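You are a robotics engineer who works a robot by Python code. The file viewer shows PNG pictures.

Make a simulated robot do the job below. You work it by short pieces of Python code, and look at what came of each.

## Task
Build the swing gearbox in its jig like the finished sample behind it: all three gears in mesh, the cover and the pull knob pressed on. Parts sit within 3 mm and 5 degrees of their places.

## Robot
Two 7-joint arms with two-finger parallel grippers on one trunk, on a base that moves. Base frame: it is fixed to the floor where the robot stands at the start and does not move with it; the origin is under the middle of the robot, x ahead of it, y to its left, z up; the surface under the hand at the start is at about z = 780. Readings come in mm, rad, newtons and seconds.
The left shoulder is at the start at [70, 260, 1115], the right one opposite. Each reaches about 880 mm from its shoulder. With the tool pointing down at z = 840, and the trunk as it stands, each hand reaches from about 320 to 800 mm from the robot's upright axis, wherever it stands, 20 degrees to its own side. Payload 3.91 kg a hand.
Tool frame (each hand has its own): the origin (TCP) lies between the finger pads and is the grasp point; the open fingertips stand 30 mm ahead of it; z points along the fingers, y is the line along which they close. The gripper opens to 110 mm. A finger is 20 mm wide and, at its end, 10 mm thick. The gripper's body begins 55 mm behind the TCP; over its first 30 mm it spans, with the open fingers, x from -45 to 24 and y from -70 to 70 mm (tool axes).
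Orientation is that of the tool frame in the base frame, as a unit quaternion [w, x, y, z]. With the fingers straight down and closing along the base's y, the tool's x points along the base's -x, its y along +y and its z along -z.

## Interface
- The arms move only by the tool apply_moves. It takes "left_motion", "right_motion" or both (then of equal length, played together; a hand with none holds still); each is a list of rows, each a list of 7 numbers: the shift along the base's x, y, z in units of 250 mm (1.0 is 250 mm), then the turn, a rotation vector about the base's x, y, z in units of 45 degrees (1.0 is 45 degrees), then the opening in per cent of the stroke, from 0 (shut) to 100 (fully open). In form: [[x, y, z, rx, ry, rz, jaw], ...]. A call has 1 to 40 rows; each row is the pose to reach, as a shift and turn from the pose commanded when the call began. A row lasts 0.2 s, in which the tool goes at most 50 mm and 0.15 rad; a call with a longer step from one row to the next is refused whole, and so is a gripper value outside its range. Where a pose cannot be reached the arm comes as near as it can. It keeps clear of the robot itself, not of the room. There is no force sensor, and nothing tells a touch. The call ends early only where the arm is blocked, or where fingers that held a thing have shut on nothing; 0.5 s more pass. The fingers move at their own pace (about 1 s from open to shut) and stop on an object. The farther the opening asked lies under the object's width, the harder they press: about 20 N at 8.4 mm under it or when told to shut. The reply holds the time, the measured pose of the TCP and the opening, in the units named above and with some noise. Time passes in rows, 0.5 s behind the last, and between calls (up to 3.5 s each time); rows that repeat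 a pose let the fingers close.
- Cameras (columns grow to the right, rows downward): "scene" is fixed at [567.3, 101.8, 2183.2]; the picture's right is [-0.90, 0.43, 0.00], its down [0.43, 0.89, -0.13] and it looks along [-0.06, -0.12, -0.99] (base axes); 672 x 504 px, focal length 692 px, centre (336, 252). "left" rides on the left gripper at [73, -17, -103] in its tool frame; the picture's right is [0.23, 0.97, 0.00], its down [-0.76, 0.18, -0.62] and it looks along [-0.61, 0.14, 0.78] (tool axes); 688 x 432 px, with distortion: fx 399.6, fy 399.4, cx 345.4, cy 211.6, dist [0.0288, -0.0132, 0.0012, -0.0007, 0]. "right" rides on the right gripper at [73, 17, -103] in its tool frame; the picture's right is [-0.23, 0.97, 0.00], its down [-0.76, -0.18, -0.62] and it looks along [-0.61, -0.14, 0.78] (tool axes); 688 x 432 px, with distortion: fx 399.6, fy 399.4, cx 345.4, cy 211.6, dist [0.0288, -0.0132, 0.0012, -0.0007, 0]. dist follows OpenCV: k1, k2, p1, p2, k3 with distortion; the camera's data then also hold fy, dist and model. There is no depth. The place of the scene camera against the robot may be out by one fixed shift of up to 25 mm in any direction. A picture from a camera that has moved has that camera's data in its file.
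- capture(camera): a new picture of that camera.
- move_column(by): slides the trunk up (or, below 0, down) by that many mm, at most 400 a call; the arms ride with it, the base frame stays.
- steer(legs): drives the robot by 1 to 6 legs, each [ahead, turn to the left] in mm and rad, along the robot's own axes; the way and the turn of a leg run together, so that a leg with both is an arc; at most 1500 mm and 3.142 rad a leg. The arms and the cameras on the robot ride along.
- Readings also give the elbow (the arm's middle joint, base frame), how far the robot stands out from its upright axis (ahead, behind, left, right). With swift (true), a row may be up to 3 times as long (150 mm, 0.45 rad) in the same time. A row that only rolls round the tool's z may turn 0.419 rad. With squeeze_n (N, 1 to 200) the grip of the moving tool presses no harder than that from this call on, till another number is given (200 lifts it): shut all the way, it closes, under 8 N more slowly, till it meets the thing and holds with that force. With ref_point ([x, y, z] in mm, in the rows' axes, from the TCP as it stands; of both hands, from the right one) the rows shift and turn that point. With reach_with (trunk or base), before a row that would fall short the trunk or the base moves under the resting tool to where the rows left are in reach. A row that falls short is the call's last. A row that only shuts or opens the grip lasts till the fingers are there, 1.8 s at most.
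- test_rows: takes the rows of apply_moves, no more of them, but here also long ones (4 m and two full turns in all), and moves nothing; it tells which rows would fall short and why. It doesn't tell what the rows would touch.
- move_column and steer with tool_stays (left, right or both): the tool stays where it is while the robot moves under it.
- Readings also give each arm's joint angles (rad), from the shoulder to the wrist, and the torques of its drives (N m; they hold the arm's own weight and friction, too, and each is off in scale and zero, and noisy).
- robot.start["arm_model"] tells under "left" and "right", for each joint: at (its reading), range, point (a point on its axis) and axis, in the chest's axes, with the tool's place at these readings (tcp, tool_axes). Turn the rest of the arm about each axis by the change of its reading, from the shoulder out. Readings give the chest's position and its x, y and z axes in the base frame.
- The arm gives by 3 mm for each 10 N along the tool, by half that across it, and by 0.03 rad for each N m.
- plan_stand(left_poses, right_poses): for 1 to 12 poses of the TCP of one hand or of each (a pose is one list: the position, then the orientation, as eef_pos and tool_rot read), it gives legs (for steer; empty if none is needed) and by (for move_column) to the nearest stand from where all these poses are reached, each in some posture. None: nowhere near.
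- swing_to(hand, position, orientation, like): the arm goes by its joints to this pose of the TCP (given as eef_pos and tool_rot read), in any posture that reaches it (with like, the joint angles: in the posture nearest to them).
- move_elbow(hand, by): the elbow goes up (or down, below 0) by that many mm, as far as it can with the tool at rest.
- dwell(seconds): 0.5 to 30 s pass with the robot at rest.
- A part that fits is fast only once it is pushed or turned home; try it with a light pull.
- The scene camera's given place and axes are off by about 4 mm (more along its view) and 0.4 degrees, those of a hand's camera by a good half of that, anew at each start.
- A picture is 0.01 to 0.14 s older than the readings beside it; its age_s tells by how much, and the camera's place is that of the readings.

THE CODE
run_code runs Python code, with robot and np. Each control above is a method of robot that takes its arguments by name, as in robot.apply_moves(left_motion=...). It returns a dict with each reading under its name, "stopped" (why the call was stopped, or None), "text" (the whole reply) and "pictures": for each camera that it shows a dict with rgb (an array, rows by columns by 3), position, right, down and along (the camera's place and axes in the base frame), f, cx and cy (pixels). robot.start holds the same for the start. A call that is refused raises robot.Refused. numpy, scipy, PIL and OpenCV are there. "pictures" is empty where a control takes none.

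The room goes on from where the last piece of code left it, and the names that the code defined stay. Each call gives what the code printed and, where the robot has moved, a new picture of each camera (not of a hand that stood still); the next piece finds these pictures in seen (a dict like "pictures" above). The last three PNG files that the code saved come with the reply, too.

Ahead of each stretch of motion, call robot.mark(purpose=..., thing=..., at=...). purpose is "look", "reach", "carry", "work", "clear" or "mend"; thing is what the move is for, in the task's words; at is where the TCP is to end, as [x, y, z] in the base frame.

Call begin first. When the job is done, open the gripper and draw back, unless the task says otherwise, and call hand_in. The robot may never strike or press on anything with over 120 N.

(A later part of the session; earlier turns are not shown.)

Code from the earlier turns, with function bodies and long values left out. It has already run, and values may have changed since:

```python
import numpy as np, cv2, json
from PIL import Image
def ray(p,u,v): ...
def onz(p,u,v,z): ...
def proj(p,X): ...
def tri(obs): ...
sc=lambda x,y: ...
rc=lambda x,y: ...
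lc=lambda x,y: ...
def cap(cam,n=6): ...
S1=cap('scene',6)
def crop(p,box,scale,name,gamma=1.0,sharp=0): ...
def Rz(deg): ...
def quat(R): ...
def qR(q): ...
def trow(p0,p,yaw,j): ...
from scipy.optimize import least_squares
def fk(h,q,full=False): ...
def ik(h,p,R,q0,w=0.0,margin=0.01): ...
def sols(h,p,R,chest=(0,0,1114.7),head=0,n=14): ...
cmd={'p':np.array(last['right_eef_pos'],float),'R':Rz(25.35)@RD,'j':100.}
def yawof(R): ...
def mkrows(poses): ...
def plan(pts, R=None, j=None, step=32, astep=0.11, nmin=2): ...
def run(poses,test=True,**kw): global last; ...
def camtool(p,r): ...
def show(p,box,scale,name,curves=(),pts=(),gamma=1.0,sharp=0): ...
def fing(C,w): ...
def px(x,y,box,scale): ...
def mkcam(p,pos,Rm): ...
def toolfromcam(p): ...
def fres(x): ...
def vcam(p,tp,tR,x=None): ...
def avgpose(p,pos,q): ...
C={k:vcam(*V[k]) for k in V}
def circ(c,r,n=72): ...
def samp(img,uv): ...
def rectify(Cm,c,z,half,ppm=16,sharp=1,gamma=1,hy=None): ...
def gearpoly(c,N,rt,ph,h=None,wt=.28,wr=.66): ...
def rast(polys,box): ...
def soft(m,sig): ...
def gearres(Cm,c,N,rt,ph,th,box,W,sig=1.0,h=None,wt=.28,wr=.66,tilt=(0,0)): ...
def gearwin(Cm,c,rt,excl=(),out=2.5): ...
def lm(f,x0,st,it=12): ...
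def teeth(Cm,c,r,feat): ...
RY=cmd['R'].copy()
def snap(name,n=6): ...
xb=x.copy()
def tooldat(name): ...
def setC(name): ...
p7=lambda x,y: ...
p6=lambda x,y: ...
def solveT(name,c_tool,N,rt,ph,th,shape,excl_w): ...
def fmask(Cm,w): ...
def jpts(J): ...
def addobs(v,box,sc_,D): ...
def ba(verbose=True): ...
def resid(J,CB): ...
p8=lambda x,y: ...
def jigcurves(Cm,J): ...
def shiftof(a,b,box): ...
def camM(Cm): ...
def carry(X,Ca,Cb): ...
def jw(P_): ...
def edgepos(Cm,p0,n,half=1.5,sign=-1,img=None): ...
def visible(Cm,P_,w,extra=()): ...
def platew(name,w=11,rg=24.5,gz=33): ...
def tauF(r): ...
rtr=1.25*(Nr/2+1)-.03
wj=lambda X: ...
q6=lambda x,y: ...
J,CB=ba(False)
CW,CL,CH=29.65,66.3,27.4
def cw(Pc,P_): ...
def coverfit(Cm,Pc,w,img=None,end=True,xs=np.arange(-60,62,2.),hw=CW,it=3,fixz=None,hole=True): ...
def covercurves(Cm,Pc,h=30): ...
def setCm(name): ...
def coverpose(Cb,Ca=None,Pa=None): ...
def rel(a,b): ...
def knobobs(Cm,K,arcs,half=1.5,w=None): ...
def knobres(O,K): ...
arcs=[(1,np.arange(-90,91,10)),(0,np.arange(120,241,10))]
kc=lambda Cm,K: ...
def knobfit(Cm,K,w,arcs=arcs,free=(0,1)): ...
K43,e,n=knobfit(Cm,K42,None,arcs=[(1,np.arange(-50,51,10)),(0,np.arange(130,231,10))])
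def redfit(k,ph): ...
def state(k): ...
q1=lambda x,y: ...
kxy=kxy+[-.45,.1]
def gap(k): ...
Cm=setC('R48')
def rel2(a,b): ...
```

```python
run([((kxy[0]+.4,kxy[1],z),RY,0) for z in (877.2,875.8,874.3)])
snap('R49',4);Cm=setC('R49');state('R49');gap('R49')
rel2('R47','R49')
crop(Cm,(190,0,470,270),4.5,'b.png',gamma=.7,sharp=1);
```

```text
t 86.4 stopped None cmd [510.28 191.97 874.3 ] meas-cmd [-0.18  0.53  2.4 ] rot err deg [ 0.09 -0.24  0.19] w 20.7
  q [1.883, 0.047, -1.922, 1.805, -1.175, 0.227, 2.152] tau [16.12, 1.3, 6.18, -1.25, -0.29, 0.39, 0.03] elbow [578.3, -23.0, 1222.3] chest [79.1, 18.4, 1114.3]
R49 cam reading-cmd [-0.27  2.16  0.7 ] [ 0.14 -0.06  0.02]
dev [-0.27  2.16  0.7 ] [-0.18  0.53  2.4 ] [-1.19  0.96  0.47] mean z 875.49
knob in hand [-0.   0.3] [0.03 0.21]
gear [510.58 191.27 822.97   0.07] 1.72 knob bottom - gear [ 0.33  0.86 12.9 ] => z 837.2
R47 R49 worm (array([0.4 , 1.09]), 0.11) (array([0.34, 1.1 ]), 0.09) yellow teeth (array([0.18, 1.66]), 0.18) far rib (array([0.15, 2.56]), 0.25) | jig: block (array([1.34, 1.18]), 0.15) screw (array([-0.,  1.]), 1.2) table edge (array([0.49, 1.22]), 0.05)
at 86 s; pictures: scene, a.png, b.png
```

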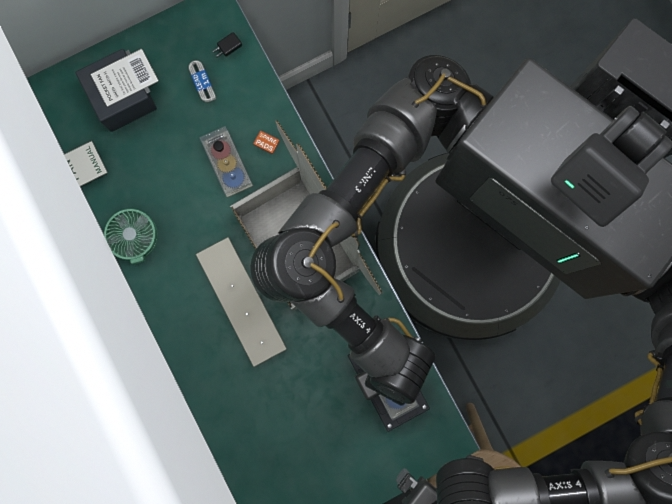

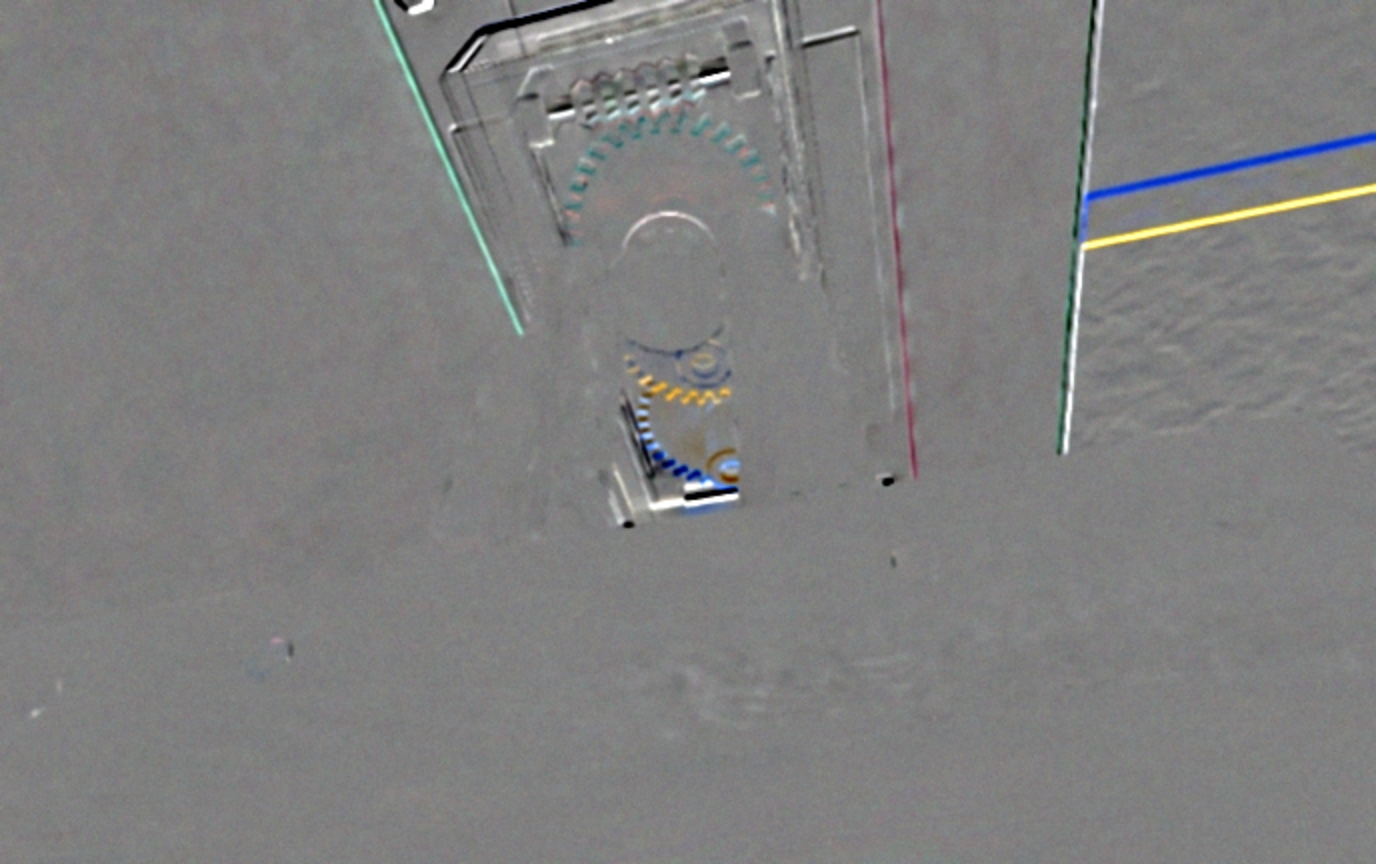

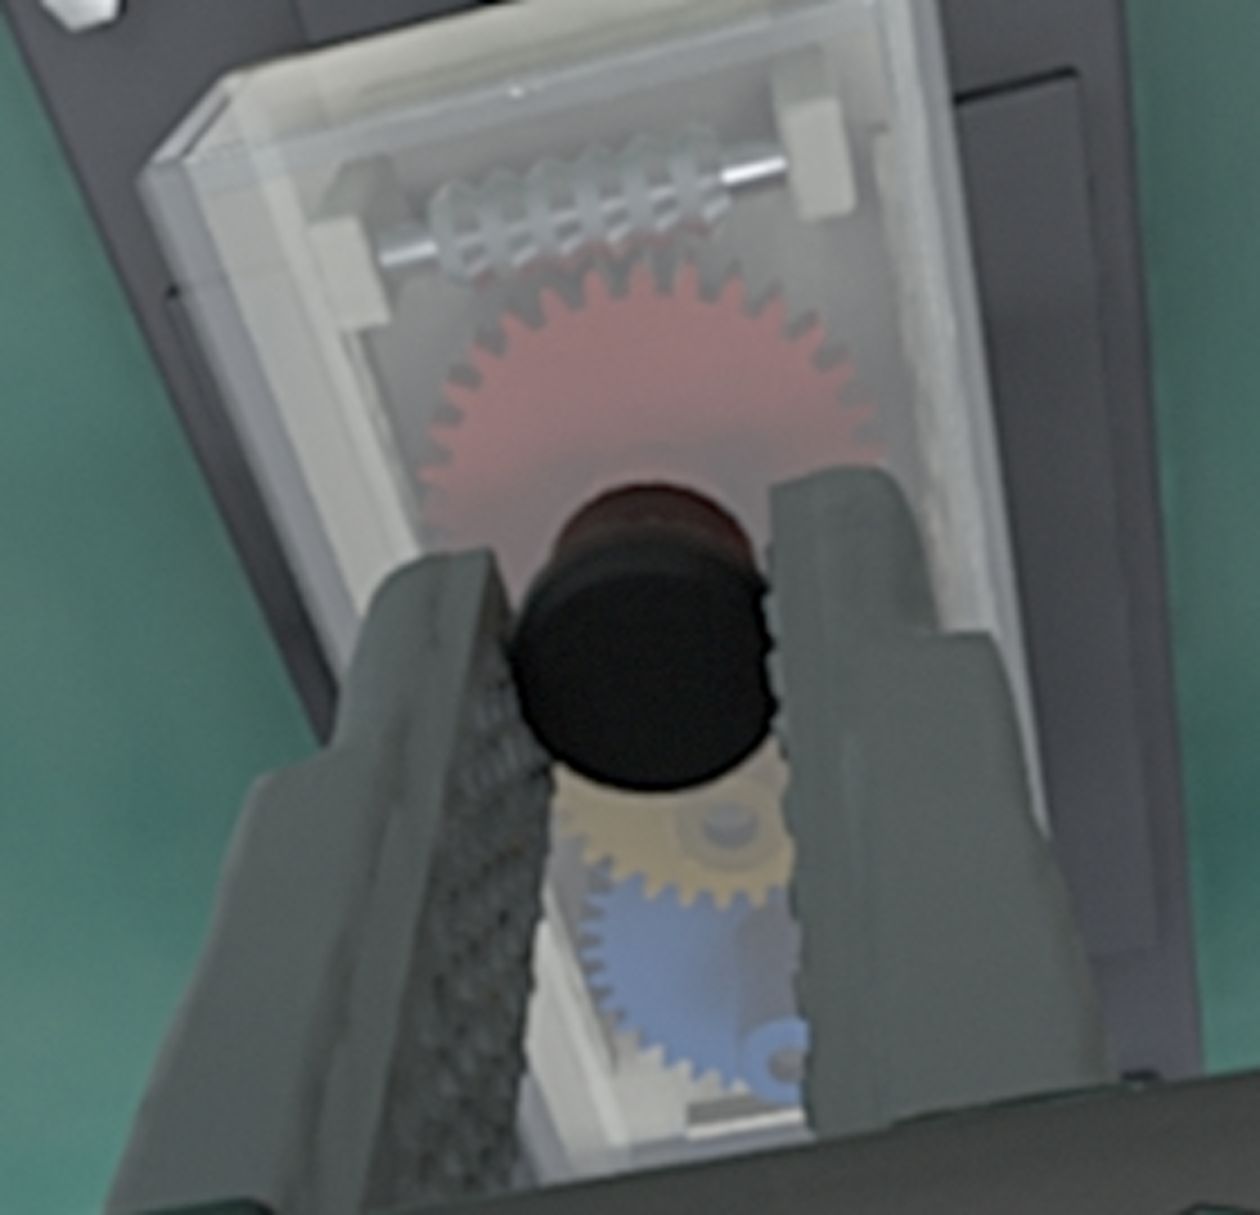

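```python
robot.mark(purpose="clear",thing="pull knob",at=[530,165,960])
p0=np.array([cmd['p'][0],cmd['p'][1],875.3])
run([(p0,RY,50),(p0+[0,0,6],RY,70),(p0+[0,0,20],RY,100),((515,186,918),RY,100),((523,174,941),RY,100),((528,167,955),RY,100),((530,165,960),RY,100)])
snap('R50',8);Cm=setC('R50')
show(Cm,(260,0,480,210),6,'a.png',jigcurves(Cm,J),gamma=.8,sharp=1);
crop(Cm,(260,0,480,210),6,'b.png',gamma=.8,sharp=1);
```

```text
t 88.2 stopped None cmd [530. 165. 960.] meas-cmd [-0.9  0.4 -0.9] rot err deg [-0.08 -0.08  0.19] w 110.1
  q [2.047, 0.15, -1.859, 1.848, -1.236, 0.396, 2.1] tau [17.33, 1.87, 7.53, -3.34, -0.03, 0.23, 0.0] elbow [574.0, -67.5, 1279.6] chest [79.1, 18.1, 1113.9]
R50 cam reading-cmd [-0.38  2.79  1.19] [-0.01  0.01  0.15]
at 88 s; pictures: scene, right, a.png, b.png
```

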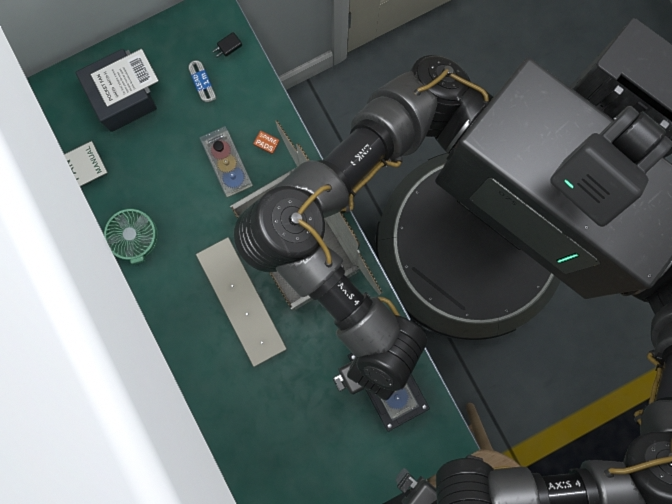

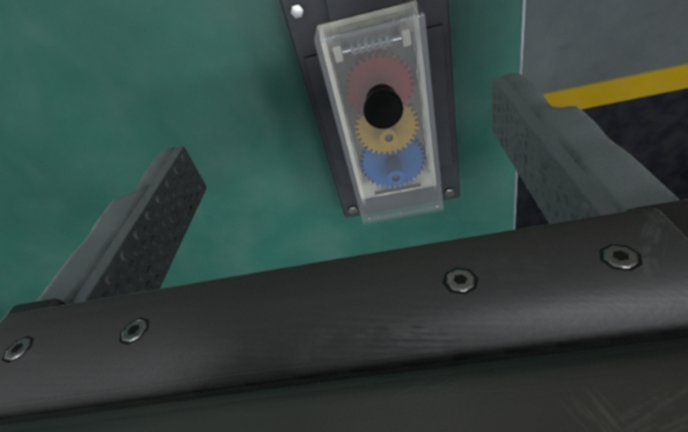

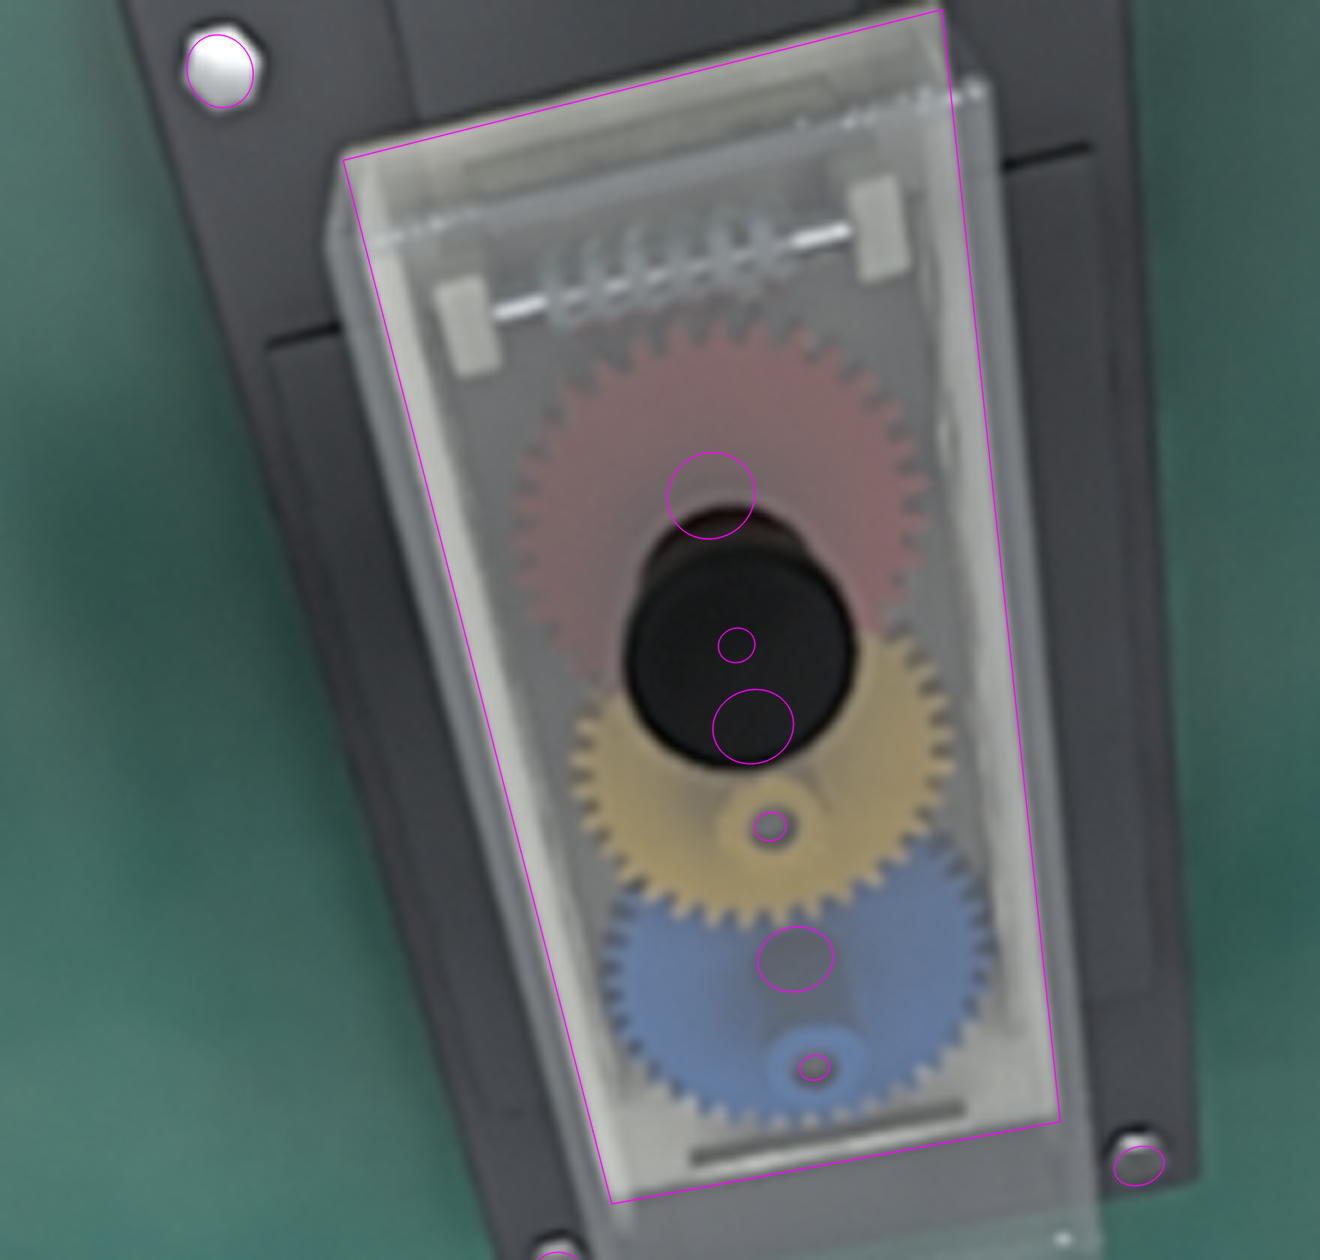

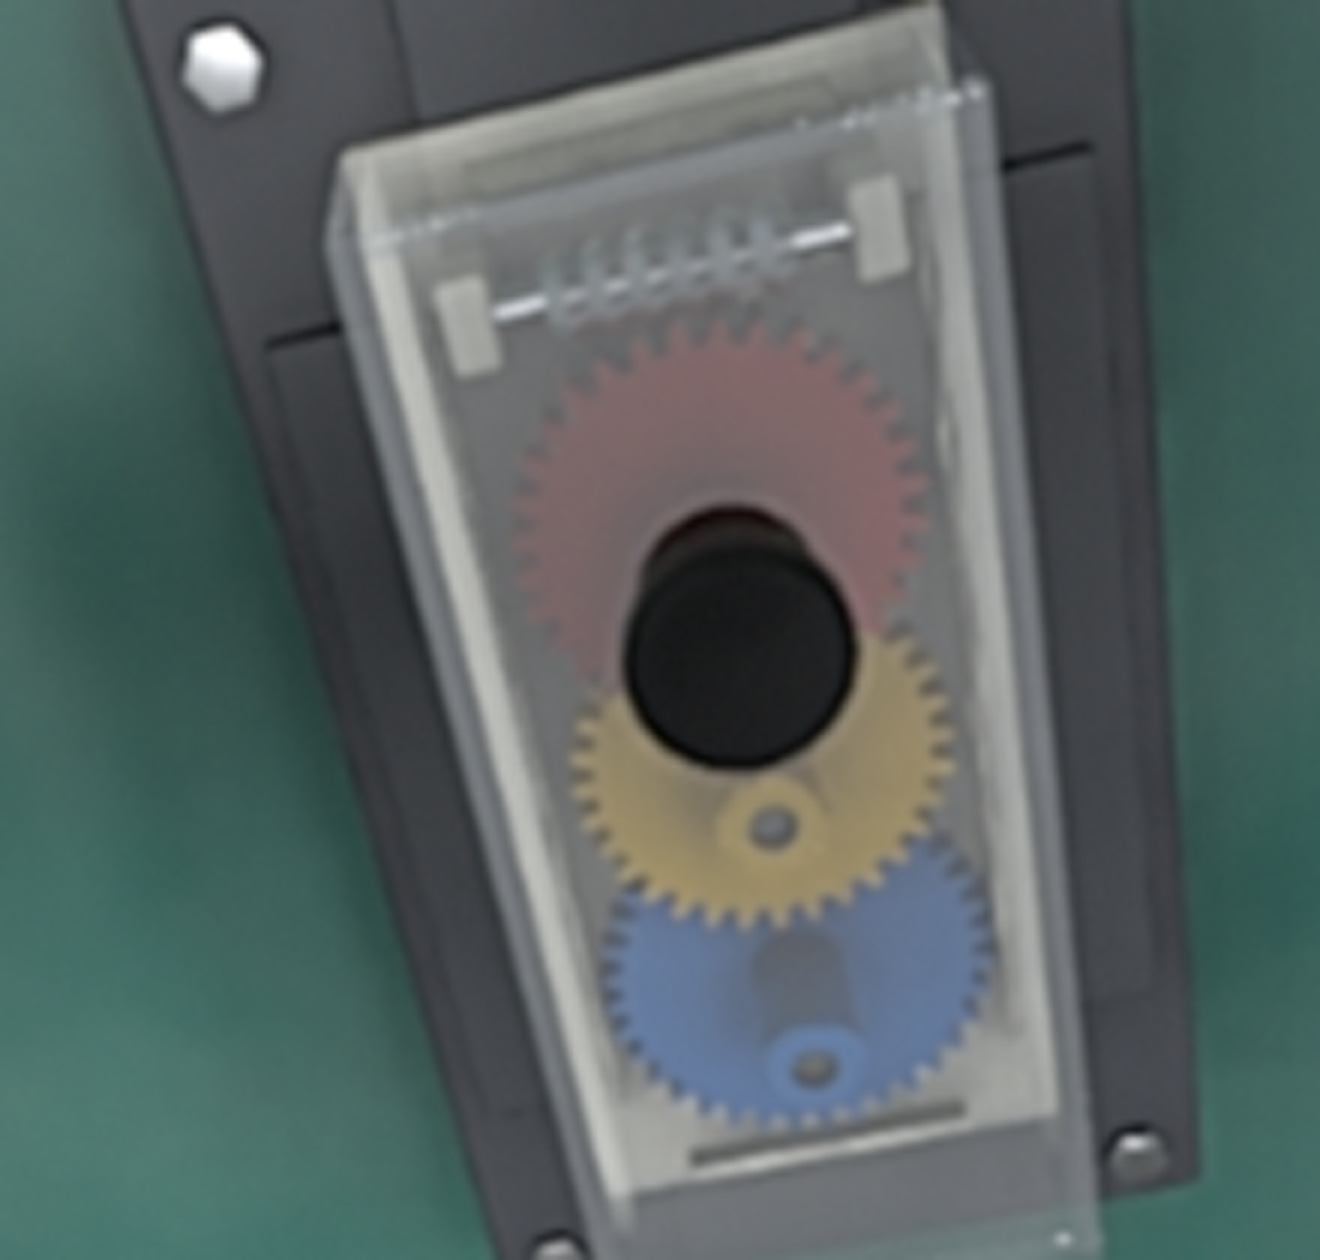

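```python
Pn=jpts(J);yt=onz(Cm,*px(773,827,(260,0),6),832.4);bt=onz(Cm,*px(815,1068,(260,0),6),832.4)
print('pins off',yt-Pn['yt'],bt-Pn['bt'])
rp=yt+(yt-bt)/np.linalg.norm(yt-bt)*29.4;Ks=np.array([rp[0],rp[1],839,855.25,9.03,10.99])
for it in range(3):
    O=knobobs(Cm,Ks,arcs,2)
    o=least_squares(lambda x:knobres(O,np.array([x[0],Ks[1],x[1],x[1]+16.25,9.03+x[2],10.99+x[2]])),[Ks[0],Ks[2],0],loss='soft_l1',f_scale=.3);Ks[[0,2,3]]=o.x[0],o.x[1],o.x[1]+16.25
print('knob bottom above short pin tips',o.x[1]-832.4,'(sample 6.5); side offset',o.x[0]-rp[0],'rms',np.sqrt(np.mean(o.fun**2)))
cv=[proj(Cm,circ((*Pn[k][:2],z),r_)) for k,z,r_ in [('rt',824.3,21.25),('yt',818.3,21.25),('bt',812.6,23.75)]]+kc(Cm,Ks)+covercurves(Cm,np.array([*(Pn['rt']+Rz(J[3])@[0,CH,0])[:2],838.2,J[3]-90]),0)[:1]
show(Cm,(270,0,480,235),5,'a.png',cv,gamma=.8,sharp=1)
S6=cap('scene',4)
Image.fromarray(np.hstack([crop(S1,(50,10,450,450),2,None),crop(S6,(50,10,450,450),2,None)])).save('b.png')
```

```text
pins off [-0.3   0.18 -0.04] [-0.09  0.13 -0.04]
knob bottom above short pin tips 6.2602343199010875 (sample 6.5); side offset 0.4272960736462892 rms 0.05797616187154961
at 88 s; pictures: a.png, b.png
```

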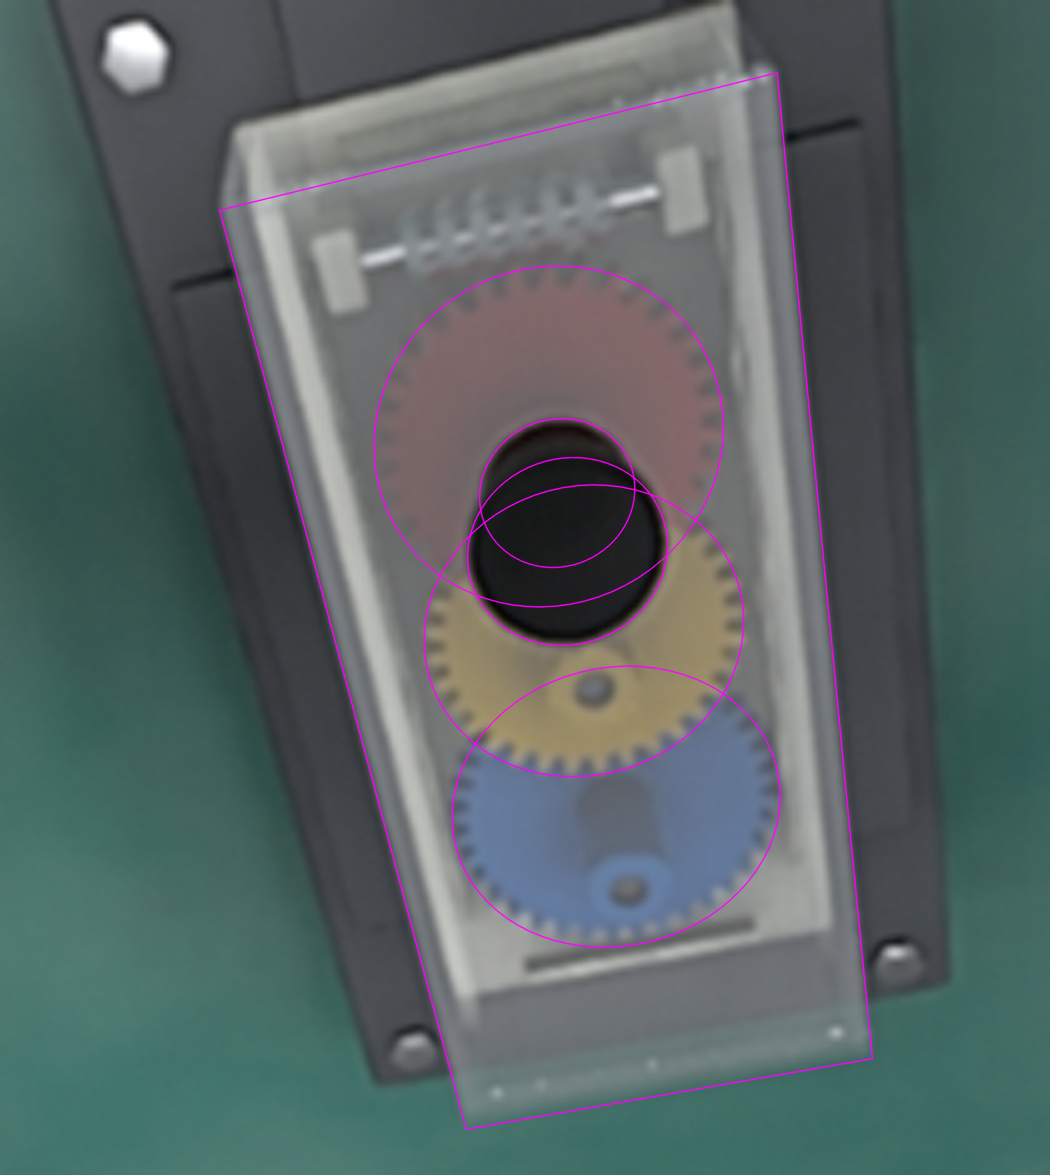

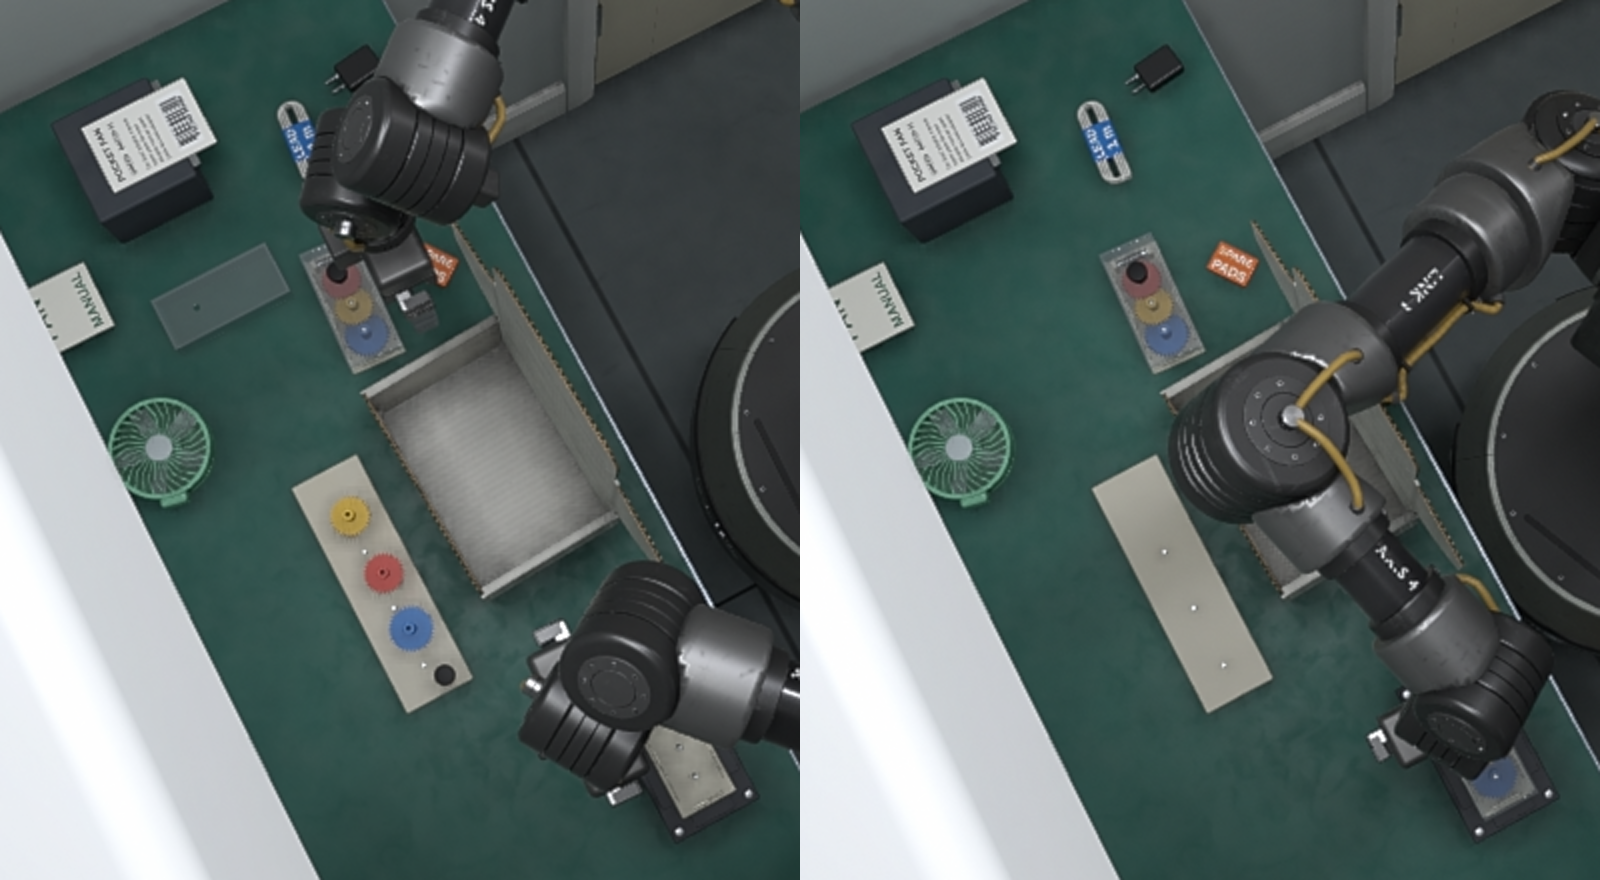

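Request:
hand_in()

```text
Handed in.
```

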